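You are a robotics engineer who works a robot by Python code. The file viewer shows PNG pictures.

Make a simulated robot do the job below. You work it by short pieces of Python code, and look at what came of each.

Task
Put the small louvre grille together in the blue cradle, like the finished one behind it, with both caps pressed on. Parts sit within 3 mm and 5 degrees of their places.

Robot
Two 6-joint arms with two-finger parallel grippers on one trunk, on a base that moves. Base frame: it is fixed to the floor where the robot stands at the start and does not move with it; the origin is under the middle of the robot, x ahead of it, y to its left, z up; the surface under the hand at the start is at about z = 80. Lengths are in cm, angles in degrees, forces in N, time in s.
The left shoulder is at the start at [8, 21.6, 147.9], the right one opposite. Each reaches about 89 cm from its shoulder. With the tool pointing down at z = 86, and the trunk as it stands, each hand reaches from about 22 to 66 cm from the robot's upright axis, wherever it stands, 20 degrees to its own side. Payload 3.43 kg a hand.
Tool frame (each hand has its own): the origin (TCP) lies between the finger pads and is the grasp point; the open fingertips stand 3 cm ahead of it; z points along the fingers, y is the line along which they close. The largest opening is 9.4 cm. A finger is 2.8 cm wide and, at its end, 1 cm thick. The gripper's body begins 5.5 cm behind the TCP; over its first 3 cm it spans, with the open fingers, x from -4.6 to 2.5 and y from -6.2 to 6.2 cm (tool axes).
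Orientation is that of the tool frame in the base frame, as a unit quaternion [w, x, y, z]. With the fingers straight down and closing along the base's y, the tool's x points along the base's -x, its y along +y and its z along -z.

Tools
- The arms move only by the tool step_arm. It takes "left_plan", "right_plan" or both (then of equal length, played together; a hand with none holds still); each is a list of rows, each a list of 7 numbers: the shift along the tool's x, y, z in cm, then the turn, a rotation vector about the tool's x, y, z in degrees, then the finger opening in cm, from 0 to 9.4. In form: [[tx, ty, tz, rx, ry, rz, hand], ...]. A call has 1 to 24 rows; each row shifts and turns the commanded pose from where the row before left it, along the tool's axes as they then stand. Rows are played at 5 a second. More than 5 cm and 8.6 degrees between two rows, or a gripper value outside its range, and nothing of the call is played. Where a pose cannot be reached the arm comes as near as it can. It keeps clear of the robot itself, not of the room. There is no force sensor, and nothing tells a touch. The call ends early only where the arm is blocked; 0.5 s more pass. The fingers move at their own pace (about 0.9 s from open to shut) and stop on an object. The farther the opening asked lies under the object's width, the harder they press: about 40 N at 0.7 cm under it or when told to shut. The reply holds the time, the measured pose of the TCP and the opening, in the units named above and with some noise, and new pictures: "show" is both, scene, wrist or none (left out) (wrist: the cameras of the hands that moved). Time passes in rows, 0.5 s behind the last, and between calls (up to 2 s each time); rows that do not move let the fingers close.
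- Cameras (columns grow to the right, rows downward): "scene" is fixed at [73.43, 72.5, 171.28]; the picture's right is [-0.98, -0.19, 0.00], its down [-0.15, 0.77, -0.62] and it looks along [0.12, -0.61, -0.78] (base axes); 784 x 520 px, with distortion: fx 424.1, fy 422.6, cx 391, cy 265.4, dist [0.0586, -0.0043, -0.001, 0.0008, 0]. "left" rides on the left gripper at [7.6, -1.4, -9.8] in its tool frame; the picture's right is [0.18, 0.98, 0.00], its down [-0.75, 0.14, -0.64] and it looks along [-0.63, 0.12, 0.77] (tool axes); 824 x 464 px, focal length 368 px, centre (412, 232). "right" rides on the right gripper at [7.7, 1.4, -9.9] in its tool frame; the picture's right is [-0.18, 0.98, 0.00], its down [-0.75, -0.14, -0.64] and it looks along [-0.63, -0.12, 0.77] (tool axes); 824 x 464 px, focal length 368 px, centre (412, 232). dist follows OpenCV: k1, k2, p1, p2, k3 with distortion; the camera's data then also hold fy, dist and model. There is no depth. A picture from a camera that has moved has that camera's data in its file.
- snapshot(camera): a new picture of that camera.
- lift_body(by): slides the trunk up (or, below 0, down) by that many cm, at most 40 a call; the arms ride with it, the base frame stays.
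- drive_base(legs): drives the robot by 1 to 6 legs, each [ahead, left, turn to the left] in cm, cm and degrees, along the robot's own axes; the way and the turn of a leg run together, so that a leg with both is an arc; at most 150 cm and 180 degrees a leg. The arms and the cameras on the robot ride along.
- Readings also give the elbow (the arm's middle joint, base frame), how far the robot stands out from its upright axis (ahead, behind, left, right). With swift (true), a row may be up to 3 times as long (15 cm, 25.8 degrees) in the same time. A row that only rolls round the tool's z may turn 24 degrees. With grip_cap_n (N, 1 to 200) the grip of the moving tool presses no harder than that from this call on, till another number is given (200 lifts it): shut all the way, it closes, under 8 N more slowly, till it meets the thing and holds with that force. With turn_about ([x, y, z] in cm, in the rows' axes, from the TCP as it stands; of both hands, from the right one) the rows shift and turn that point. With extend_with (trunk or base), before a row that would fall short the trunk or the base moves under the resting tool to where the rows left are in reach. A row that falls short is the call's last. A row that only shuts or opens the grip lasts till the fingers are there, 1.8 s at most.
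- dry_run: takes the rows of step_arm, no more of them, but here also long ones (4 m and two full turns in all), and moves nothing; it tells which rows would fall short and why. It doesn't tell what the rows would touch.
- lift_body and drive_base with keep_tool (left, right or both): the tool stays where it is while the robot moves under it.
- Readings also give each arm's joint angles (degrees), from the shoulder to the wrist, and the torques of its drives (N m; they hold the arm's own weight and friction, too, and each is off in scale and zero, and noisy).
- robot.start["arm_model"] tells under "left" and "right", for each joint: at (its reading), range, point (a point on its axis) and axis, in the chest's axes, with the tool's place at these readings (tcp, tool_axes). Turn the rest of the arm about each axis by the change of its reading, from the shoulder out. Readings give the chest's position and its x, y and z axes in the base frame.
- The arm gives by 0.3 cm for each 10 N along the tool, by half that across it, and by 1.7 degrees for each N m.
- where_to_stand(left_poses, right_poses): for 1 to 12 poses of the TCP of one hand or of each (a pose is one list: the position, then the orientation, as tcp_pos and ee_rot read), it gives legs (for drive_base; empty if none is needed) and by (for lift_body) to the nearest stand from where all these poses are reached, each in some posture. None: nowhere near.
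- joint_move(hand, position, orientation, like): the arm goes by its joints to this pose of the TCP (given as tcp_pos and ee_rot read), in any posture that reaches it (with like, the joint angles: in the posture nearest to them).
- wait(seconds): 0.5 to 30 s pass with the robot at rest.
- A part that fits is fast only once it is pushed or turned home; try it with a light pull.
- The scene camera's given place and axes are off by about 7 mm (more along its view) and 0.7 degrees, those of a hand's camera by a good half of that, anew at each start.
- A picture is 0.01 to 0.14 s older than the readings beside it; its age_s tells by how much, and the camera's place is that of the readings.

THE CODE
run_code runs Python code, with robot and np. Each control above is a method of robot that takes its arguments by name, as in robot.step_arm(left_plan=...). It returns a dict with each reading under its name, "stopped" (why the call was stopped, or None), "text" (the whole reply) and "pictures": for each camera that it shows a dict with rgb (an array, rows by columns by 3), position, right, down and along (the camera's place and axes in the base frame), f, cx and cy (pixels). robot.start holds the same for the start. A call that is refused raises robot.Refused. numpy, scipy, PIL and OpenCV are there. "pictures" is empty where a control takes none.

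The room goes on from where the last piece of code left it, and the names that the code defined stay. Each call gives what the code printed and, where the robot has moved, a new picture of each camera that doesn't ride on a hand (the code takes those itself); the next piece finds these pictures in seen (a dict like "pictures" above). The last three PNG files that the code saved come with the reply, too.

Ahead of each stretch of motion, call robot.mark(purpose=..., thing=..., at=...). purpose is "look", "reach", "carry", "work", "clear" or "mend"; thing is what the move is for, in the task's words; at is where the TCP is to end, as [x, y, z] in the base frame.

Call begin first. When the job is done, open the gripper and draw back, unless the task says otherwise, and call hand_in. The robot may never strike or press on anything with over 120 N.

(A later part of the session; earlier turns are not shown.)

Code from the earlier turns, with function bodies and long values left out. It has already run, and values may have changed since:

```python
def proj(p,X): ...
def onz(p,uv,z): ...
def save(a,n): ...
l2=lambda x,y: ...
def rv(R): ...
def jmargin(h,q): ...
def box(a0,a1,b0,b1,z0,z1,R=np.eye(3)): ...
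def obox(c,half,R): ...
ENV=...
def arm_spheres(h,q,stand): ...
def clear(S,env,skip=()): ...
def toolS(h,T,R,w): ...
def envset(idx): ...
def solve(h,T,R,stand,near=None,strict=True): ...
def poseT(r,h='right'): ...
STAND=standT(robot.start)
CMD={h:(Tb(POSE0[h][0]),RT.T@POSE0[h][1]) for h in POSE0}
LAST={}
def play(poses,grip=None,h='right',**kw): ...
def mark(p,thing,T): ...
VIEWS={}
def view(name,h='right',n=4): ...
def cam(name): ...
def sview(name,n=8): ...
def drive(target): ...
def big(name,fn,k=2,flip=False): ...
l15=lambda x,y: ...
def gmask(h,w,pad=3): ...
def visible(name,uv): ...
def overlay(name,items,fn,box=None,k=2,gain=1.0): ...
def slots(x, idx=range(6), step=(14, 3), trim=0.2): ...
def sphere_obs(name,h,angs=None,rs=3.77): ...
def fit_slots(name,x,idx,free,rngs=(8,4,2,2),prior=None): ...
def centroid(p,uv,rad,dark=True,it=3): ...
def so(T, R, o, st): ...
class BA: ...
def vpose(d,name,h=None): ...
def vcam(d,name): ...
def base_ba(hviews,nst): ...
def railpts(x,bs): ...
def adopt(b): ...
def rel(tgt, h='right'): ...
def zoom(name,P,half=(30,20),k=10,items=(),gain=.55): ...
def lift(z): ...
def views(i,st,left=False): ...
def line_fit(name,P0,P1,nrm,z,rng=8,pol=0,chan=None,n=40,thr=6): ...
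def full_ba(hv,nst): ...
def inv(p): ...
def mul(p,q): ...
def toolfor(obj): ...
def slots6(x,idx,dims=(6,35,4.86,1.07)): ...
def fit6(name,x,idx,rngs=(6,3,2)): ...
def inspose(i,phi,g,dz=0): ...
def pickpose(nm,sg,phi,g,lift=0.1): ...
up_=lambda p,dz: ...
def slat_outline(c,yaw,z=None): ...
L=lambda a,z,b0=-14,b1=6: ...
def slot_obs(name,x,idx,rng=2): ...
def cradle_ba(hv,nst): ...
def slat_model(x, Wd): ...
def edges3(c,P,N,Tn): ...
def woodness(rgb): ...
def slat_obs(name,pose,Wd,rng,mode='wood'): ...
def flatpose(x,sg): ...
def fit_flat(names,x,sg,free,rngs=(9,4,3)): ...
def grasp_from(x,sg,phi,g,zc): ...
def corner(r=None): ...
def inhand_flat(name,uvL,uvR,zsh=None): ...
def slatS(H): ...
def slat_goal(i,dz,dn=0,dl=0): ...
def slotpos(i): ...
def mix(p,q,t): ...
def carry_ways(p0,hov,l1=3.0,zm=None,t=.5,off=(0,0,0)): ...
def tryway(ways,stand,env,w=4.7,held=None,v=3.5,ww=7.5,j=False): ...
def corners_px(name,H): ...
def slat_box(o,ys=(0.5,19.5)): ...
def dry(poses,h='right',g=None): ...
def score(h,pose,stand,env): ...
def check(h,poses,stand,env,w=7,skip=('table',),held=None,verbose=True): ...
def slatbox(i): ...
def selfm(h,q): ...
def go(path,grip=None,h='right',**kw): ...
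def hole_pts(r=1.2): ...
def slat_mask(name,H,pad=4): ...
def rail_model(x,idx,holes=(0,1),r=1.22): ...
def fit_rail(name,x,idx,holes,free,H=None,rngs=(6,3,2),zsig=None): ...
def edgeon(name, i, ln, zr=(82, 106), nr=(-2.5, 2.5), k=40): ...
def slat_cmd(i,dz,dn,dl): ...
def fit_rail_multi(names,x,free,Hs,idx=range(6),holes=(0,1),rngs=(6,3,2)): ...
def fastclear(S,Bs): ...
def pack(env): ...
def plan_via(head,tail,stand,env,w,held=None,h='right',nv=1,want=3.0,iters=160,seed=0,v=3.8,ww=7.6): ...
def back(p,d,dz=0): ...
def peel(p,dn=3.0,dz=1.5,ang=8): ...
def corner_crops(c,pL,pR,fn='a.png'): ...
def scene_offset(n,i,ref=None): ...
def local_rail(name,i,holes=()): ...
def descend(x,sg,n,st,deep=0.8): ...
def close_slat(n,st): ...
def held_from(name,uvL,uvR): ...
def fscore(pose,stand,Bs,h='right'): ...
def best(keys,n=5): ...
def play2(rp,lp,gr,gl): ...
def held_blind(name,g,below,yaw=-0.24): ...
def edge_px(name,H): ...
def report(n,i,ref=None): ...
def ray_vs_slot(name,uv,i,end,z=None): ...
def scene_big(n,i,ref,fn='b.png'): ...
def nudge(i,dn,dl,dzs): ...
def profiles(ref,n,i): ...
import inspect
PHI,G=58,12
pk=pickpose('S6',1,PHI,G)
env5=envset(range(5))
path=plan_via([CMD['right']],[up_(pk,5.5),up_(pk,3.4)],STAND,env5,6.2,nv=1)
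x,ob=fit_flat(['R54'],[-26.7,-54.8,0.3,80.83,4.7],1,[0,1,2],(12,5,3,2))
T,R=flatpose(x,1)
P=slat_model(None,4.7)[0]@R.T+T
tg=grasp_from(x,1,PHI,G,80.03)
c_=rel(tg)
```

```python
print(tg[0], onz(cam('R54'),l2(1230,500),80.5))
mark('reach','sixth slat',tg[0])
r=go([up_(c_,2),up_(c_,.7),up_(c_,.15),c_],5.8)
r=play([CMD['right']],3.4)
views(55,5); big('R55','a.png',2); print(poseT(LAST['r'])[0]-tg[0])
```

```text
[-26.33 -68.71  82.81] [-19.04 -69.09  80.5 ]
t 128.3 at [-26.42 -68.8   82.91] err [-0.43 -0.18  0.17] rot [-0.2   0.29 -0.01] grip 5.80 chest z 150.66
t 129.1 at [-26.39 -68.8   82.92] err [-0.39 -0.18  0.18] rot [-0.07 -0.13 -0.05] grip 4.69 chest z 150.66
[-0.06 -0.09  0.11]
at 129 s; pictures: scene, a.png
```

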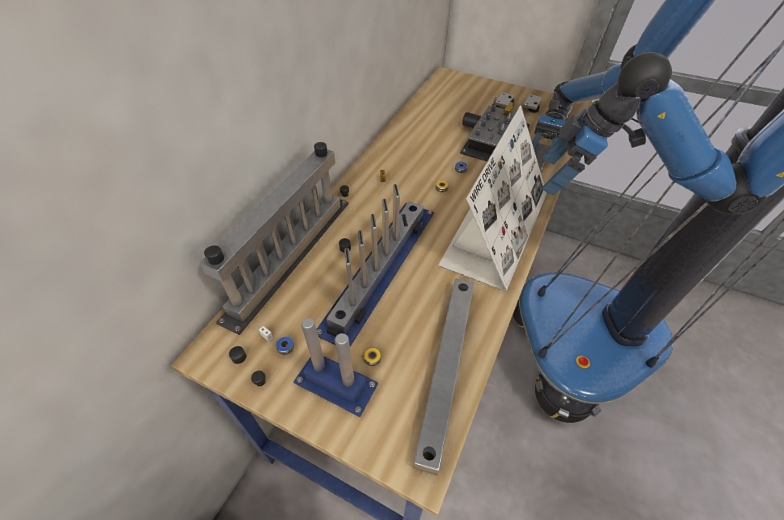

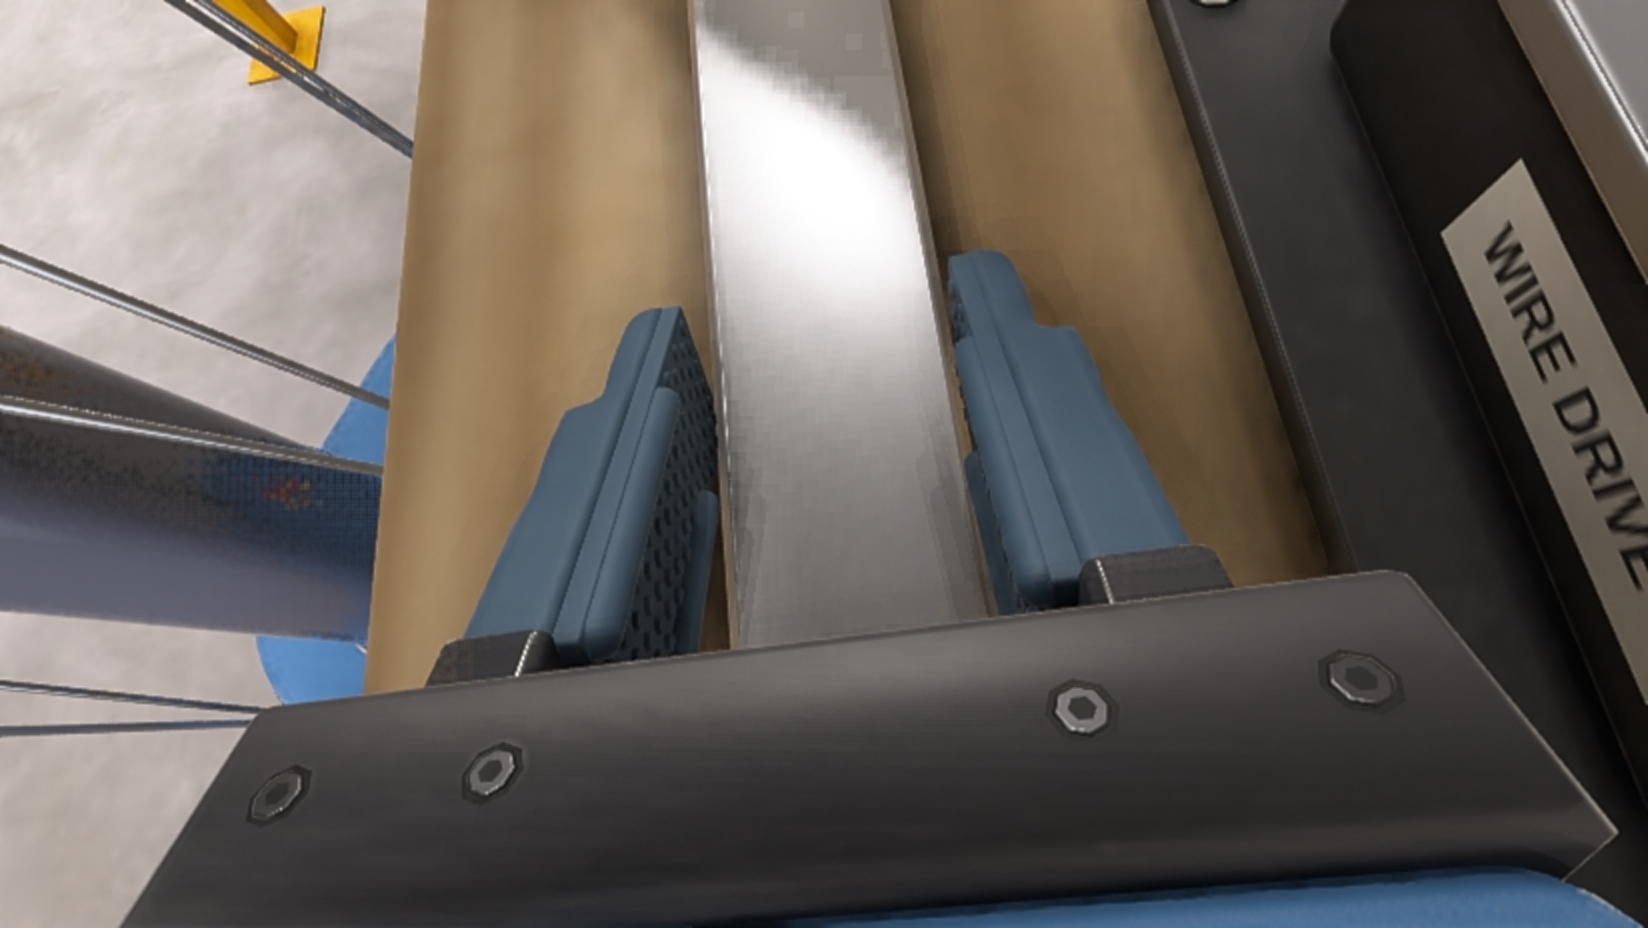

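```python
HELD=held_blind('R55',12.0,0.75,0.0)
overlay('R55',[(edge_px('R55',HELD),(255,0,0))],'a.png',(250,0,600,330),3)
hov=toolfor(slat_goal(5,1.2)); hov=(hov[0]+[0.2,0.08,-0.2],hov[1]); print(hov[0])
c0=CMD['right']; envc={k:v for k,v in env5.items() if k not in('S6',)}
print(list(env5.keys()))
best=[]
for seed in range(3):
    p=plan_via([c0,up_(c0,1.5),up_(c0,4)],[up_(hov,3),hov],STAND,envc,4.7,held=slatS(HELD),nv=2,iters=300,seed=seed)
    ok=check('right',p[2:-1],STAND,envc,4.7,skip=(),held=slatS(HELD)); best.append(p); print(len(p))
```

```text
[ -1.86 -16.47  99.55]
['table', 'wall', 'wall2', 'sign', 'prop', 'model', 'mcap1', 'mcap2', 'stand', 'p1', 'p2', 'wd', 'motor', 'knob', 'brass', 'cap1', 'white', 'yel', 'blue', 'red', 'toprail', 'brail', 'cart', 'fence', 'leg', 's0', 's1', 's2', 's3', 's4']
right 26 rows; arm (6.8, 'sign', 25) tool (1.8, 'wd', 1) held (2.1, 'brail', 25) joints 5.8 self 2.6 dq 11 q [-17.  35.  52.  -7. -56.  14.]
29
right 29 rows; arm (6.9, 'sign', 28) tool (1.7, 'sign', 15) held (1.8, 'wd', 4) joints 3.2 self 1.2 dq 8 q [-17.  35.  52.  -7. -56.  14.]
32
right 32 rows; arm (6.9, 'sign', 31) tool (2.1, 'sign', 30) held (1.9, 'wd', 2) joints 3.7 self 1.1 dq 12 q [-17.  35.  52.  -7. -56.  14.]
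35
at 129 s; pictures: a.png
```

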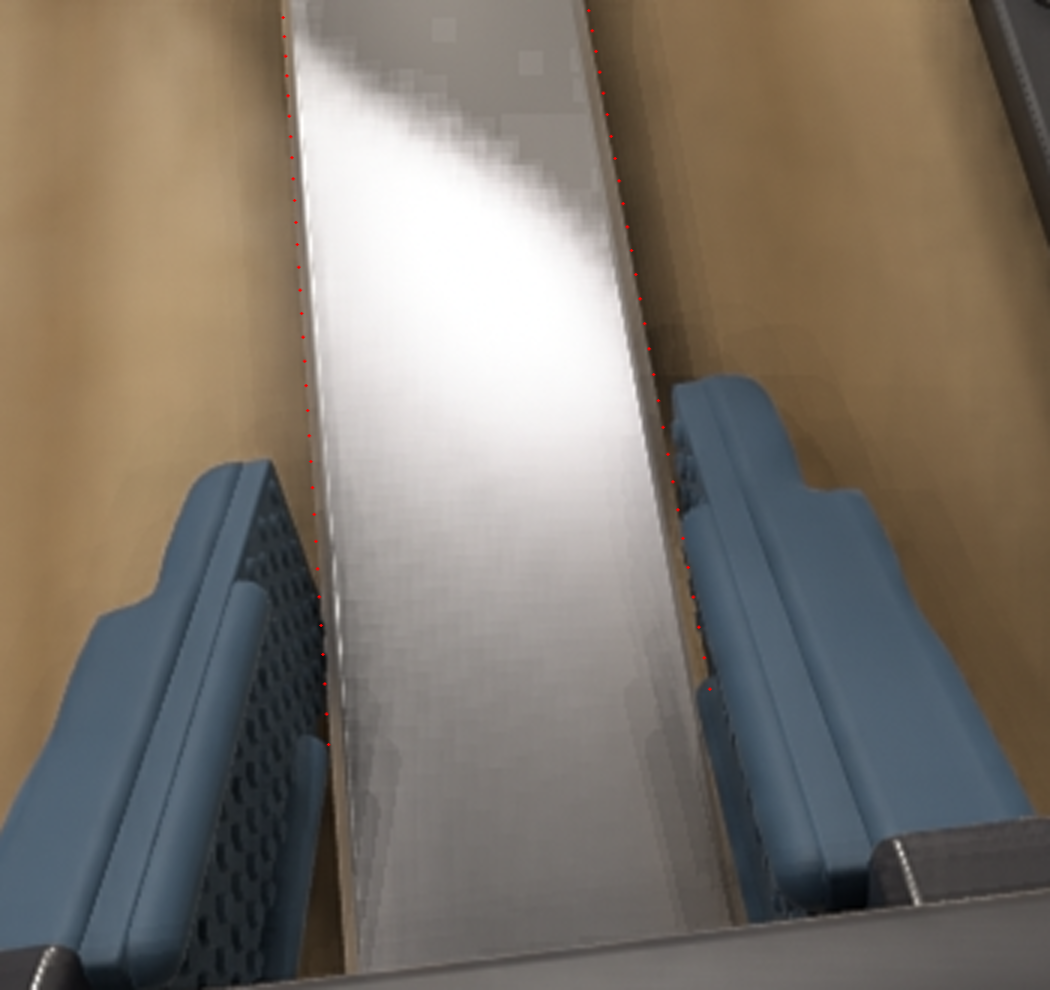

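```python
def rowsinfo(p,stand,env,w,held=None,h='right'):
    for i,pp in enumerate(p):
        st=stand[i] if isinstance(stand,list) else stand
        q=solve(h,*pp,st,strict=False)
        if q is None: print(i,pp[0].round(1),'unreach'); continue
        s=''
        if held is not None:
            S=held.copy(); S[:,:3]=S[:,:3]@pp[1].T+pp[0]; s=clear(S,env,())
        print(i,pp[0].round(1),'tilt %.0f'%np.degrees(np.arccos(-pp[1][2,2])),clear(arm_spheres(h,q,st),env),clear(toolS(h,*pp,w),env,()),s,'jm %.0f sm %.1f'%(jmargin(h,q),selfm(h,q)),q.round(0).astype(int).tolist())
rowsinfo(best[0],STAND,envc,4.7,slatS(HELD)); print(dry(best[0][1::2]+[best[0][-1]],'right'))
```

```text
0 [-26.  -68.6  84. ] tilt 58 (5.4, 'wd') (1.5, 'table') (1.1, 'table') jm 12 sm 11.4 [75, 6, 52, 38, -103, 38]
1 [-25.6 -68.2  86.8] tilt 57 (7.2, 'wd') (2.8, 'wd') (3.7, 'table') jm 7 sm 8.9 [74, 2, 63, 40, -108, 42]
2 [-24.4 -66.8  89.9] tilt 55 (9.9, 'wd') (2.3, 'wd') (3.1, 'wd') jm 6 sm 6.2 [70, -3, 76, 42, -109, 44]
3 [-22.9 -65.2  92.9] tilt 52 (13.1, 'wd') (1.8, 'wd') (2.1, 'wd') jm 6 sm 4.4 [65, -6, 87, 44, -109, 46]
4 [-21.4 -63.5  95.9] tilt 49 (16.4, 'wd') (4.5, 'wd') (2.4, 'sign') jm 7 sm 3.3 [61, -8, 95, 45, -108, 47]
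5 [-19.9 -61.8  98.9] tilt 47 (19.9, 'wd') (6.5, 'wd') (2.6, 'sign') jm 9 sm 2.7 [56, -9, 103, 46, -106, 48]
6 [-18.4 -60.1 101.9] tilt 44 (19.7, 'sign') (7.1, 'sign') (2.9, 'sign') jm 10 sm 2.6 [51, -9, 110, 45, -105, 49]
7 [-16.8 -58.5 104.9] tilt 43 (19.1, 'sign') (5.4, 'sign') (3.2, 'sign') jm 12 sm 2.9 [47, -9, 116, 44, -103, 50]
8 [-15.3 -56.8 107.9] tilt 41 (18.8, 'sign') (4.9, 'sign') (3.5, 'sign') jm 13 sm 3.5 [42, -8, 121, 42, -102, 50]
9 [-13.8 -55.1 110.9] tilt 41 (18.7, 'sign') (4.3, 'sign') (3.7, 'sign') jm 13 sm 4.4 [38, -6, 125, 40, -102, 51]
10 [-12.4 -53.5 113.6] tilt 40 (18.4, 'sign') (5.4, 'sign') (4.6, 'sign') jm 13 sm 5.2 [33, -3, 128, 37, -102, 50]
11 [-11.3 -52.  114.6] tilt 39 (17.7, 'sign') (6.6, 'sign') (5.7, 'sign') jm 13 sm 5.8 [30, -1, 128, 34, -102, 46]
12 [-10.5 -50.6 114.6] tilt 38 (16.8, 'sign') (7.2, 'sign') (6.5, 'sign') jm 13 sm 6.2 [26, 1, 126, 31, -102, 41]
13 [ -9.7 -49.3 114.4] tilt 36 (15.8, 'sign') (8.0, 'sign') (7.5, 'sign') jm 14 sm 6.4 [23, 3, 125, 28, -101, 36]
14 [ -8.9 -47.9 114.3] tilt 34 (14.8, 'sign') (8.9, 'sign') (8.3, 'sign') jm 14 sm 6.5 [20, 4, 123, 25, -101, 31]
15 [ -8.1 -46.6 114.1] tilt 33 (13.9, 'sign') (9.9, 'sign') (9.1, 'sign') jm 14 sm 6.5 [17, 6, 121, 22, -101, 25]
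16 [ -7.3 -45.2 113.9] tilt 31 (13.1, 'sign') (10.9, 'sign') (9.9, 'sign') jm 15 sm 6.4 [15, 8, 119, 19, -100, 20]
17 [ -6.5 -43.9 113.8] tilt 30 (12.4, 'sign') (11.0, 'sign') (10.8, 'sign') jm 15 sm 6.3 [12, 10, 117, 16, -100, 14]
18 [ -5.7 -42.5 113.6] tilt 29 (11.8, 'sign') (10.5, 'sign') (11.7, 'sign') jm 16 sm 6.0 [10, 11, 115, 13, -99, 8]
19 [ -5.  -40.9 113.3] tilt 29 (11.3, 'sign') (9.9, 'sign') (12.6, 'sign') jm 18 sm 5.6 [7, 13, 112, 10, -97, 3]
20 [ -4.5 -38.  112.1] tilt 29 (10.6, 'sign') (8.7, 'sign') (13.4, 'sign') jm 22 sm 4.9 [3, 14, 108, 7, -93, 3]
21 [ -4.1 -34.6 110.6] tilt 30 (10.0, 'sign') (7.2, 'sign') (14.0, 'sign') jm 26 sm 4.4 [-1, 16, 102, 5, -89, 4]
22 [ -3.7 -31.2 109.1] tilt 30 (9.4, 'sign') (5.8, 'sign') (11.4, 'brail') jm 31 sm 5.6 [-5, 18, 96, 3, -84, 6]
23 [ -3.2 -27.8 107.6] tilt 30 (8.9, 'sign') (4.5, 'sign') (9.1, 'brail') jm 36 sm 7.1 [-8, 21, 89, 0, -79, 7]
24 [ -2.8 -24.4 106.1] tilt 31 (8.5, 'sign') (3.3, 'sign') (7.3, 'brail') jm 41 sm 8.7 [-11, 24, 81, -2, -74, 9]
25 [ -2.4 -21.  104.6] tilt 31 (8.2, 'sign') (2.4, 'sign') (5.8, 'brail') jm 46 sm 10.7 [-14, 28, 72, -4, -69, 11]
26 [ -2.  -17.9 102.9] tilt 32 (7.8, 'sign') (2.0, 'sign') (3.6, 's4') jm 53 sm 12.7 [-16, 33, 61, -6, -62, 12]
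27 [ -1.9 -16.6 100.7] tilt 32 (6.8, 'sign') (2.1, 'sign') (2.1, 'brail') jm 50 sm 13.9 [-17, 35, 52, -7, -56, 14]
28 [ -1.9 -16.5  99.6] tilt 32 (6.1, 'sign') (2.6, 'sign') (0.9, 'brail') jm 46 sm 14.3 [-17, 36, 48, -7, -53, 14]
every row is in reach
at 129 s; pictures: scene
```

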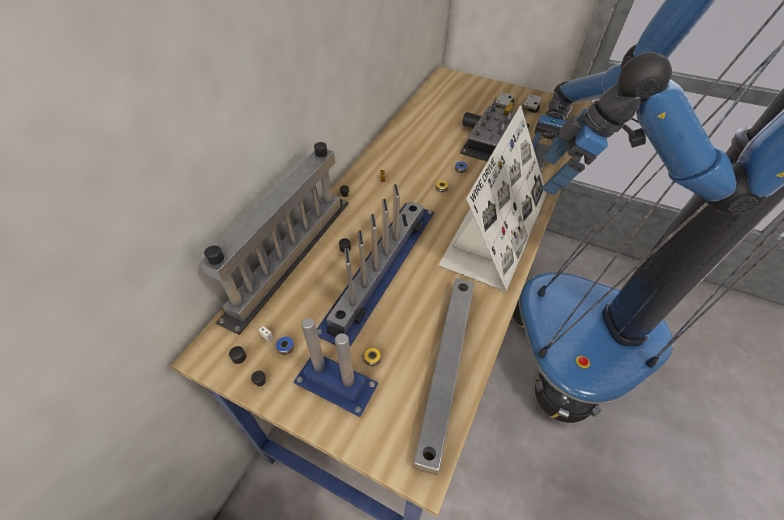

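```python
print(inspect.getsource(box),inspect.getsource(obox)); print(ENV['wd'],ENV['sign'],ENV['prop'])
def boxedges(B,n=25):
    c,R,h=B; P=[]
    for ax in range(3):
        o=[k for k in range(3) if k!=ax]
        for s1 in(-1,1):
            for s2 in(-1,1):
                for t in np.linspace(-1,1,n):
                    v=np.zeros(3); v[ax]=t; v[o[0]]=s1; v[o[1]]=s2; P.append(c+R@(v*h))
    return np.array(P)
def projv(name,P):
    c=cam(name); P=np.atleast_2d(P); return proj(c,P)
ims=[overlay(n,[(projv(n,boxedges(ENV['wd'],60)),(255,0,0)),(projv(n,boxedges(ENV['sign'],60)),(0,255,0))],None,None,1.5) for n in('R53','R54')]
save(np.vstack(ims),'a.png')
```

```text
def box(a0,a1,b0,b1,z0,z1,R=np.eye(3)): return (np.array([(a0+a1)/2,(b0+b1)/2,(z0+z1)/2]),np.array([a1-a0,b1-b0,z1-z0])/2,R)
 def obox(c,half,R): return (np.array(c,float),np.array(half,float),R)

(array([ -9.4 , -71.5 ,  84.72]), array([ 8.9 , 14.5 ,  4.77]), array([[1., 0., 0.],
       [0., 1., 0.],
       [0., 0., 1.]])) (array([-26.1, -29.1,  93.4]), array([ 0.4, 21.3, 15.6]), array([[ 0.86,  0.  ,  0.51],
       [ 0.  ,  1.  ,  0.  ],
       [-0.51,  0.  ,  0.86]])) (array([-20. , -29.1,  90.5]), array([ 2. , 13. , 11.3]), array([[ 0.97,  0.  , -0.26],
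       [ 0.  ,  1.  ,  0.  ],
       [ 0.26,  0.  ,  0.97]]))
at 129 s; pictures: a.png
```

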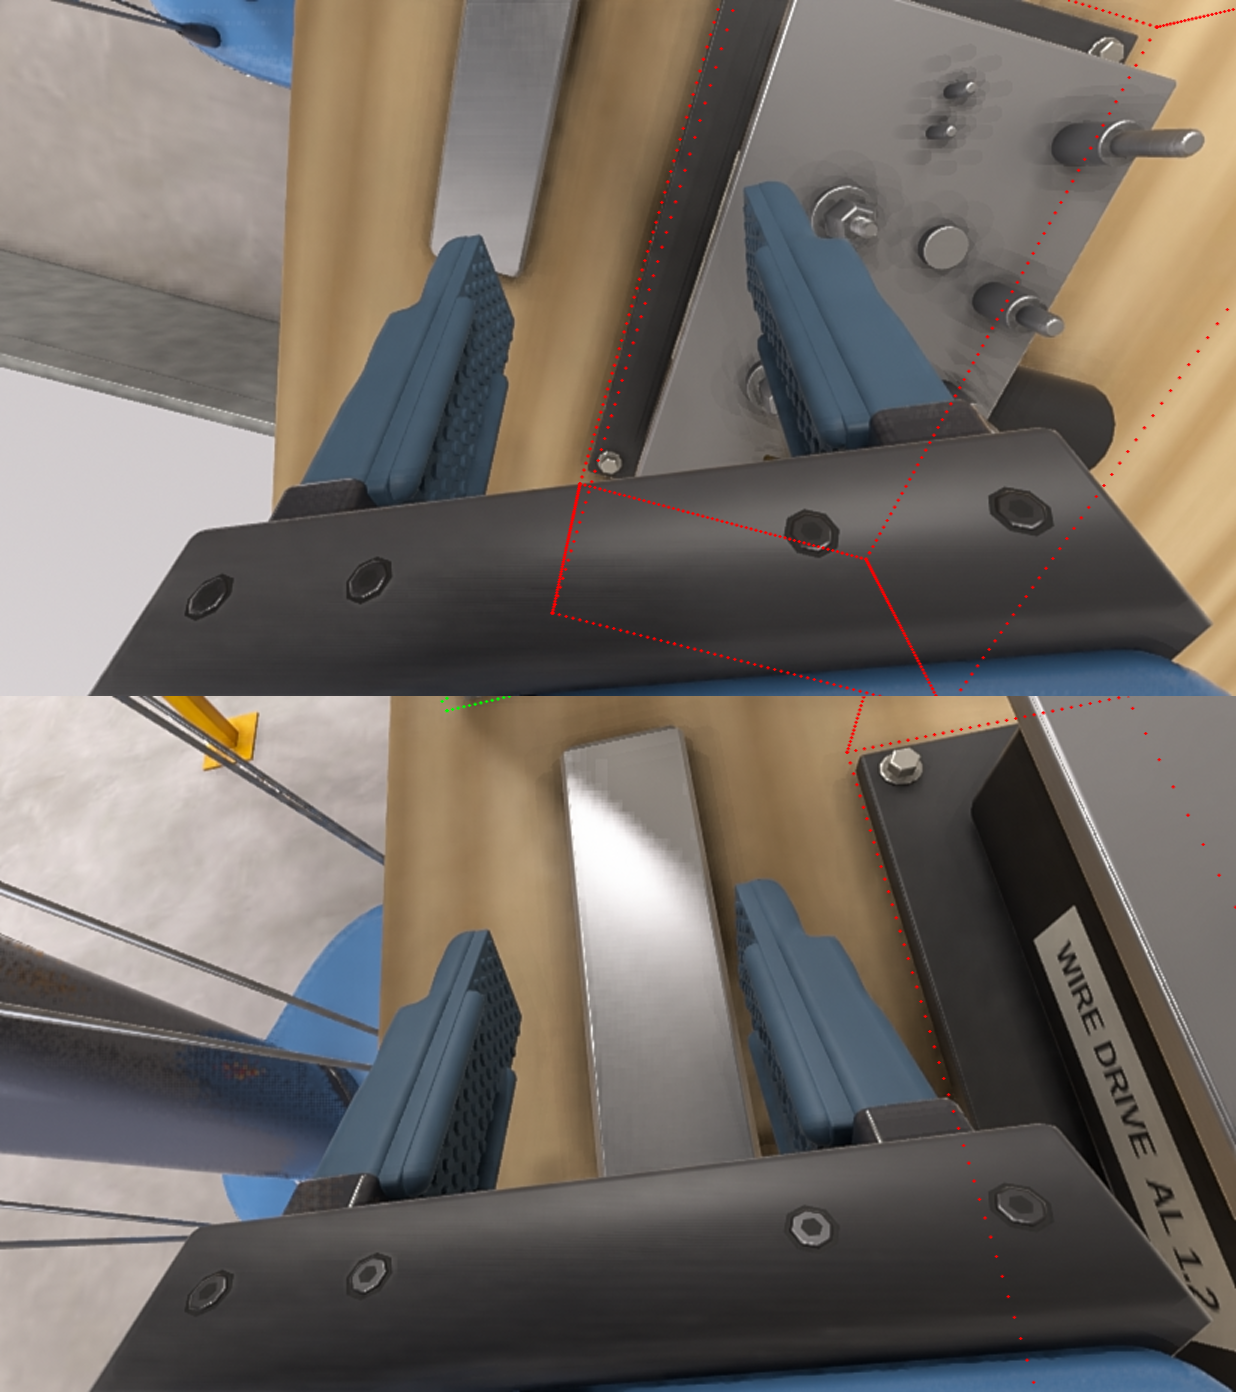

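```python
sview('S56ref'); VIEWS['S56ref']['st']=5
mark('carry','sixth slat',hov[0]); r=go(best[0])
views(56,5); report(56,5,'S56ref'); scene_big(56,5,'S56ref'); profiles('S56ref','S56',5); big('R56','c.png',2)
```

```text
t 136.0 at [ -2.24 -16.56  99.76] err [-0.39 -0.1   0.21] rot [-0.    0.16 -0.05] grip 4.69 chest z 150.66
foot (along slot, up, toward hand) [-0.11  1.2   0.19] rot [-0.13 -0.05 -0.09] torque [0.71, 17.96, -0.37, 4.65, 0.0, 0.62, -0.28]
S56ref 84.8 [104, 106, 112, 116, 65, 35, 50, 48, 49, 70, 116, 128, 124] [6, 6, 6, 5, 3, 1, 0, -1, 0, 2, 4, 5, 6]
S56 86.8 [78, 63, 66, 79, 80, 88, 98, 102, 101, 95, 93, 98, 102] [6, 7, 9, 12, 15, 18, 21, 21, 20, 16, 10, 7, 5]
S56 88 [79, 81, 94, 100, 93, 91, 97, 103, 99, 98, 99, 101, 102] [11, 15, 19, 22, 23, 23, 23, 22, 20, 15, 10, 7, 6]
S56 91 [96, 102, 99, 98, 93, 90, 99, 105, 105, 96, 62, 39, 31] [34, 32, 31, 29, 27, 25, 24, 24, 21, 14, 5, -5, -12]
S56 94 [112, 99, 95, 97, 92, 92, 95, 98, 95, 101, 109, 108, 106] [47, 41, 36, 33, 30, 27, 25, 25, 28, 35, 43, 49, 53]
at 136 s; pictures: scene, a.png, b.png, c.png
```

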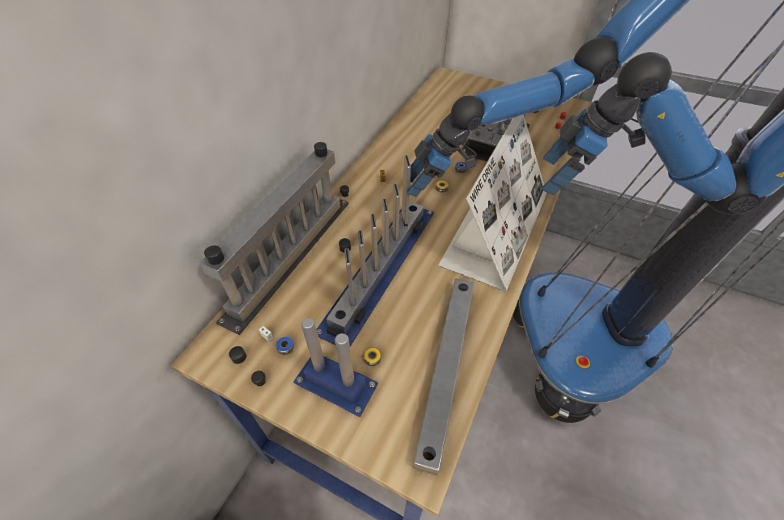

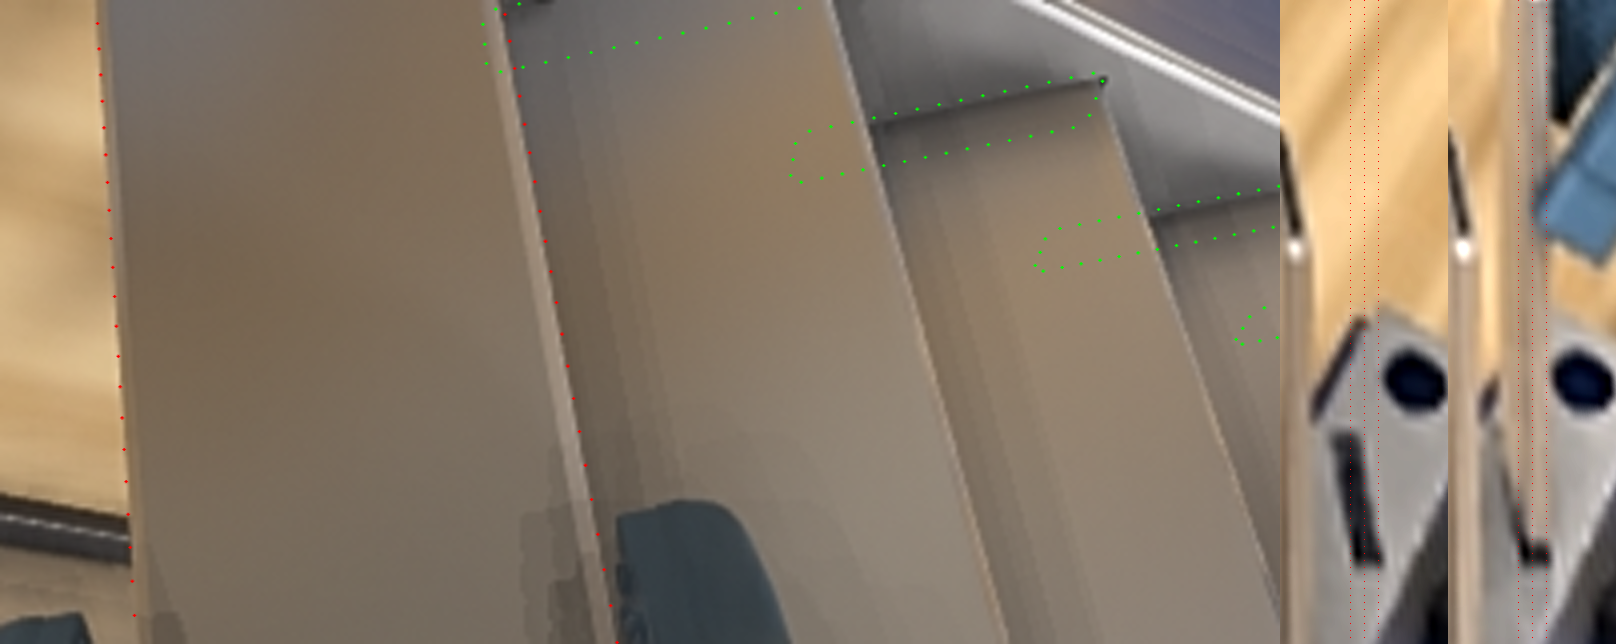

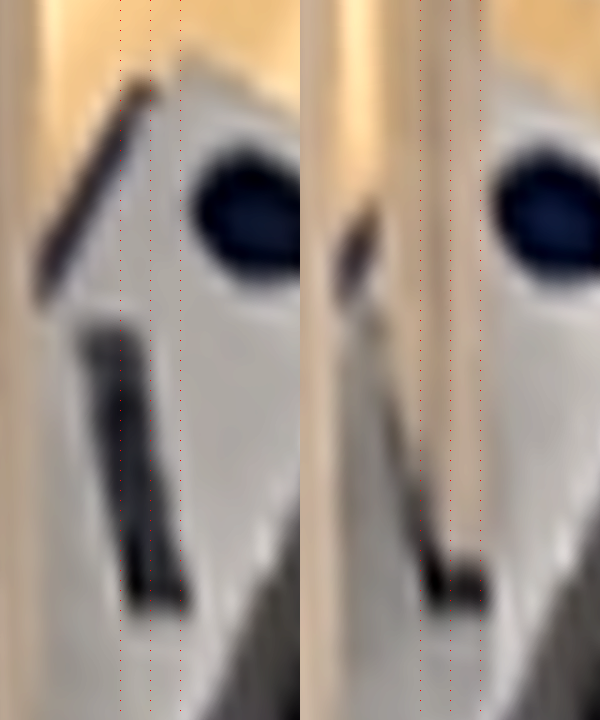

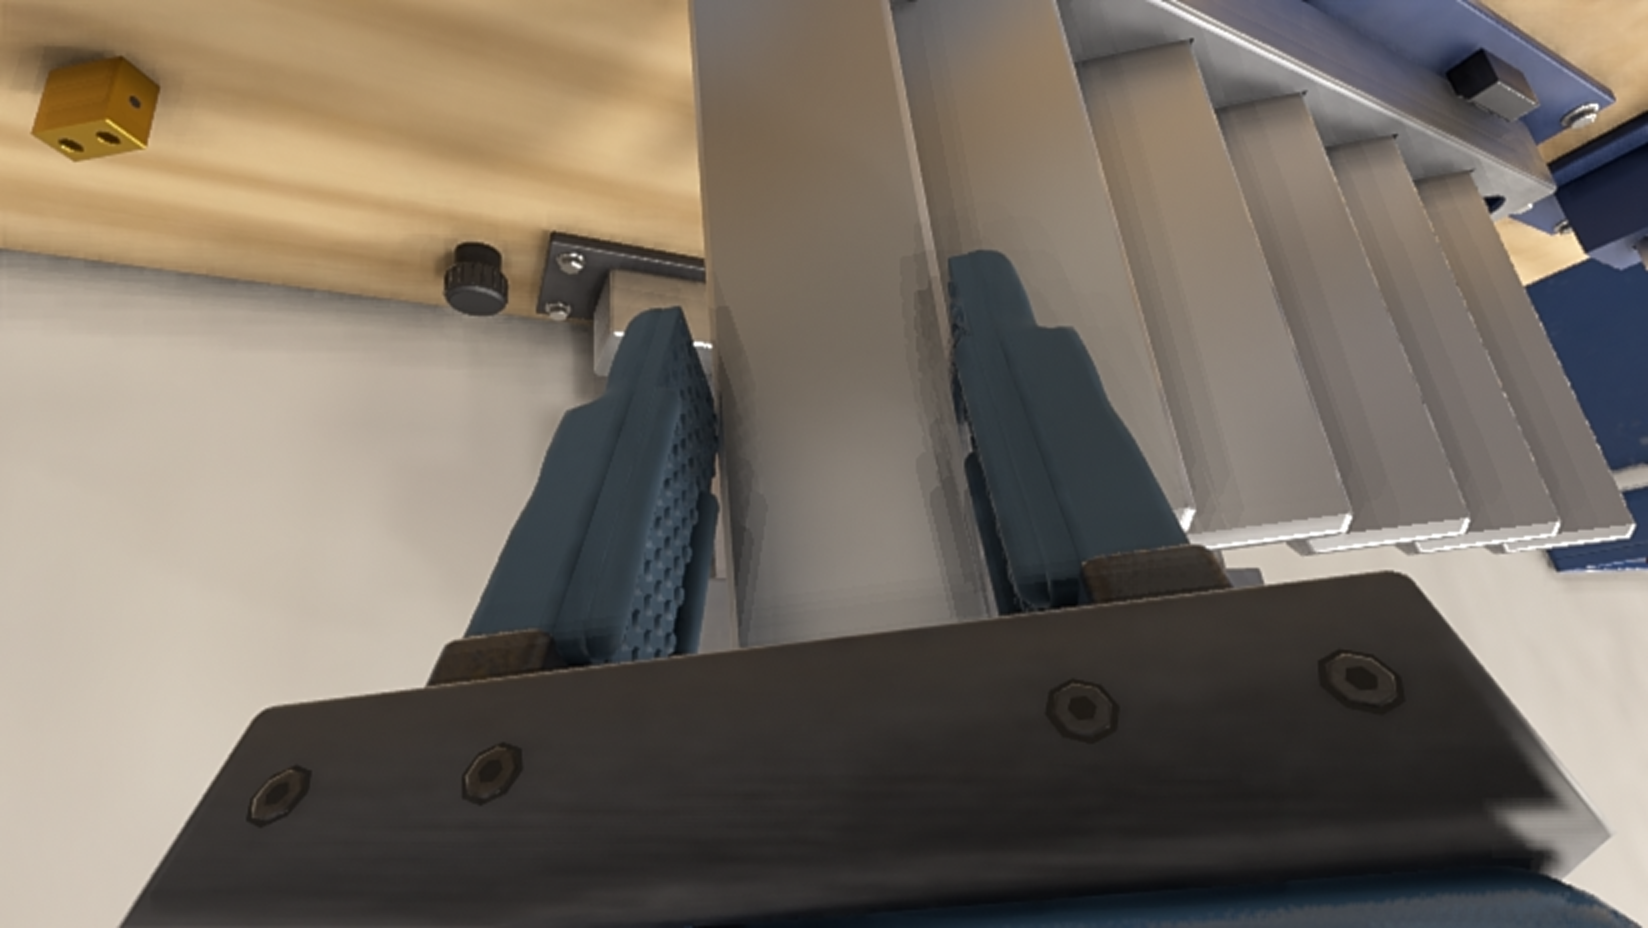

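```python
mark('carry','sixth slat',hov[0]-[0,0,2])
r=go(nudge(5,-0.17,0.1,(0.4,1.2,2.0)))
views(57,5); report(57,5,'S56ref')
```

```text
t 136.9 at [ -2.09 -16.66  97.69] err [-0.43 -0.21  0.14] rot [-0.05  0.26 -0.05] grip 4.69 chest z 150.66
foot (along slot, up, toward hand) [ 0.05 -0.87  0.15] rot [-0.24 -0.05 -0.11] torque [1.05, 19.12, -0.8, 4.86, -0.04, 0.9, -0.19]
at 137 s; pictures: scene, a.png
```

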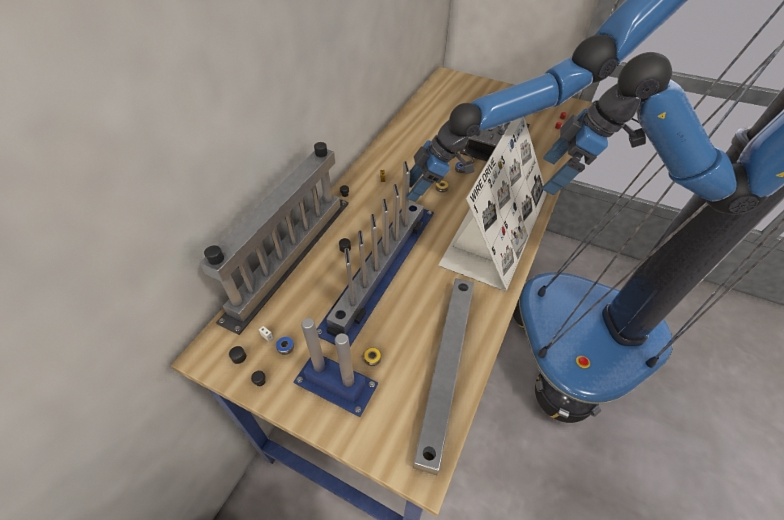

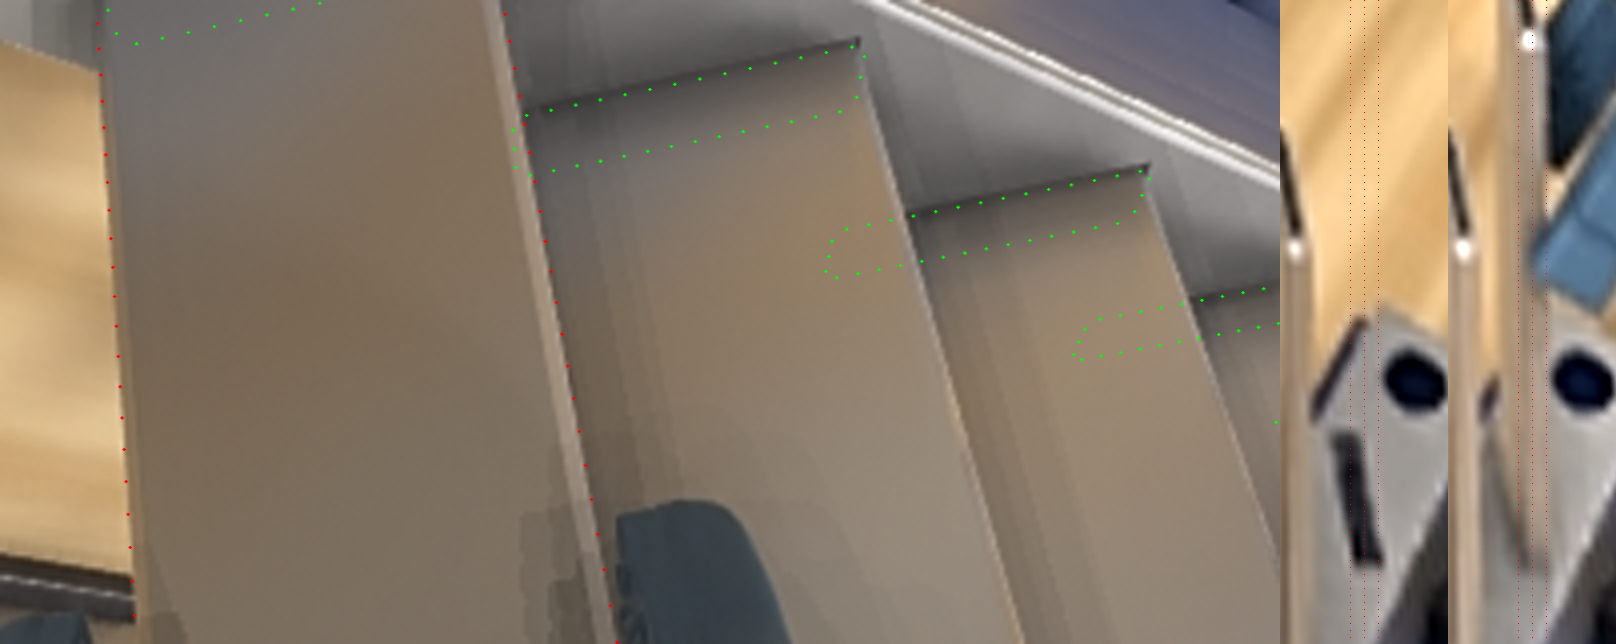

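```python
mark('work','sixth slat',CMD['right'][0]-[0,0,3.3])
r=go(nudge(5,0,0,(0.7,1.7,2.6,3.05,3.35)))
views(58,5); report(58,5,'S56ref'); big('R58','b.png',2)
```

```text
t 138.2 at [ -2.   -16.55  94.78] err [-0.34 -0.1   0.58] rot [ 0.16  0.08 -0.01] grip 4.69 chest z 150.55
foot (along slot, up, toward hand) [-0.   -3.77 -0.05] rot [ 0.03 -0.01 -0.17] torque [0.6, 16.22, -0.25, 3.42, 0.18, 0.32, -0.23]
at 138 s; pictures: scene, a.png, b.png
```

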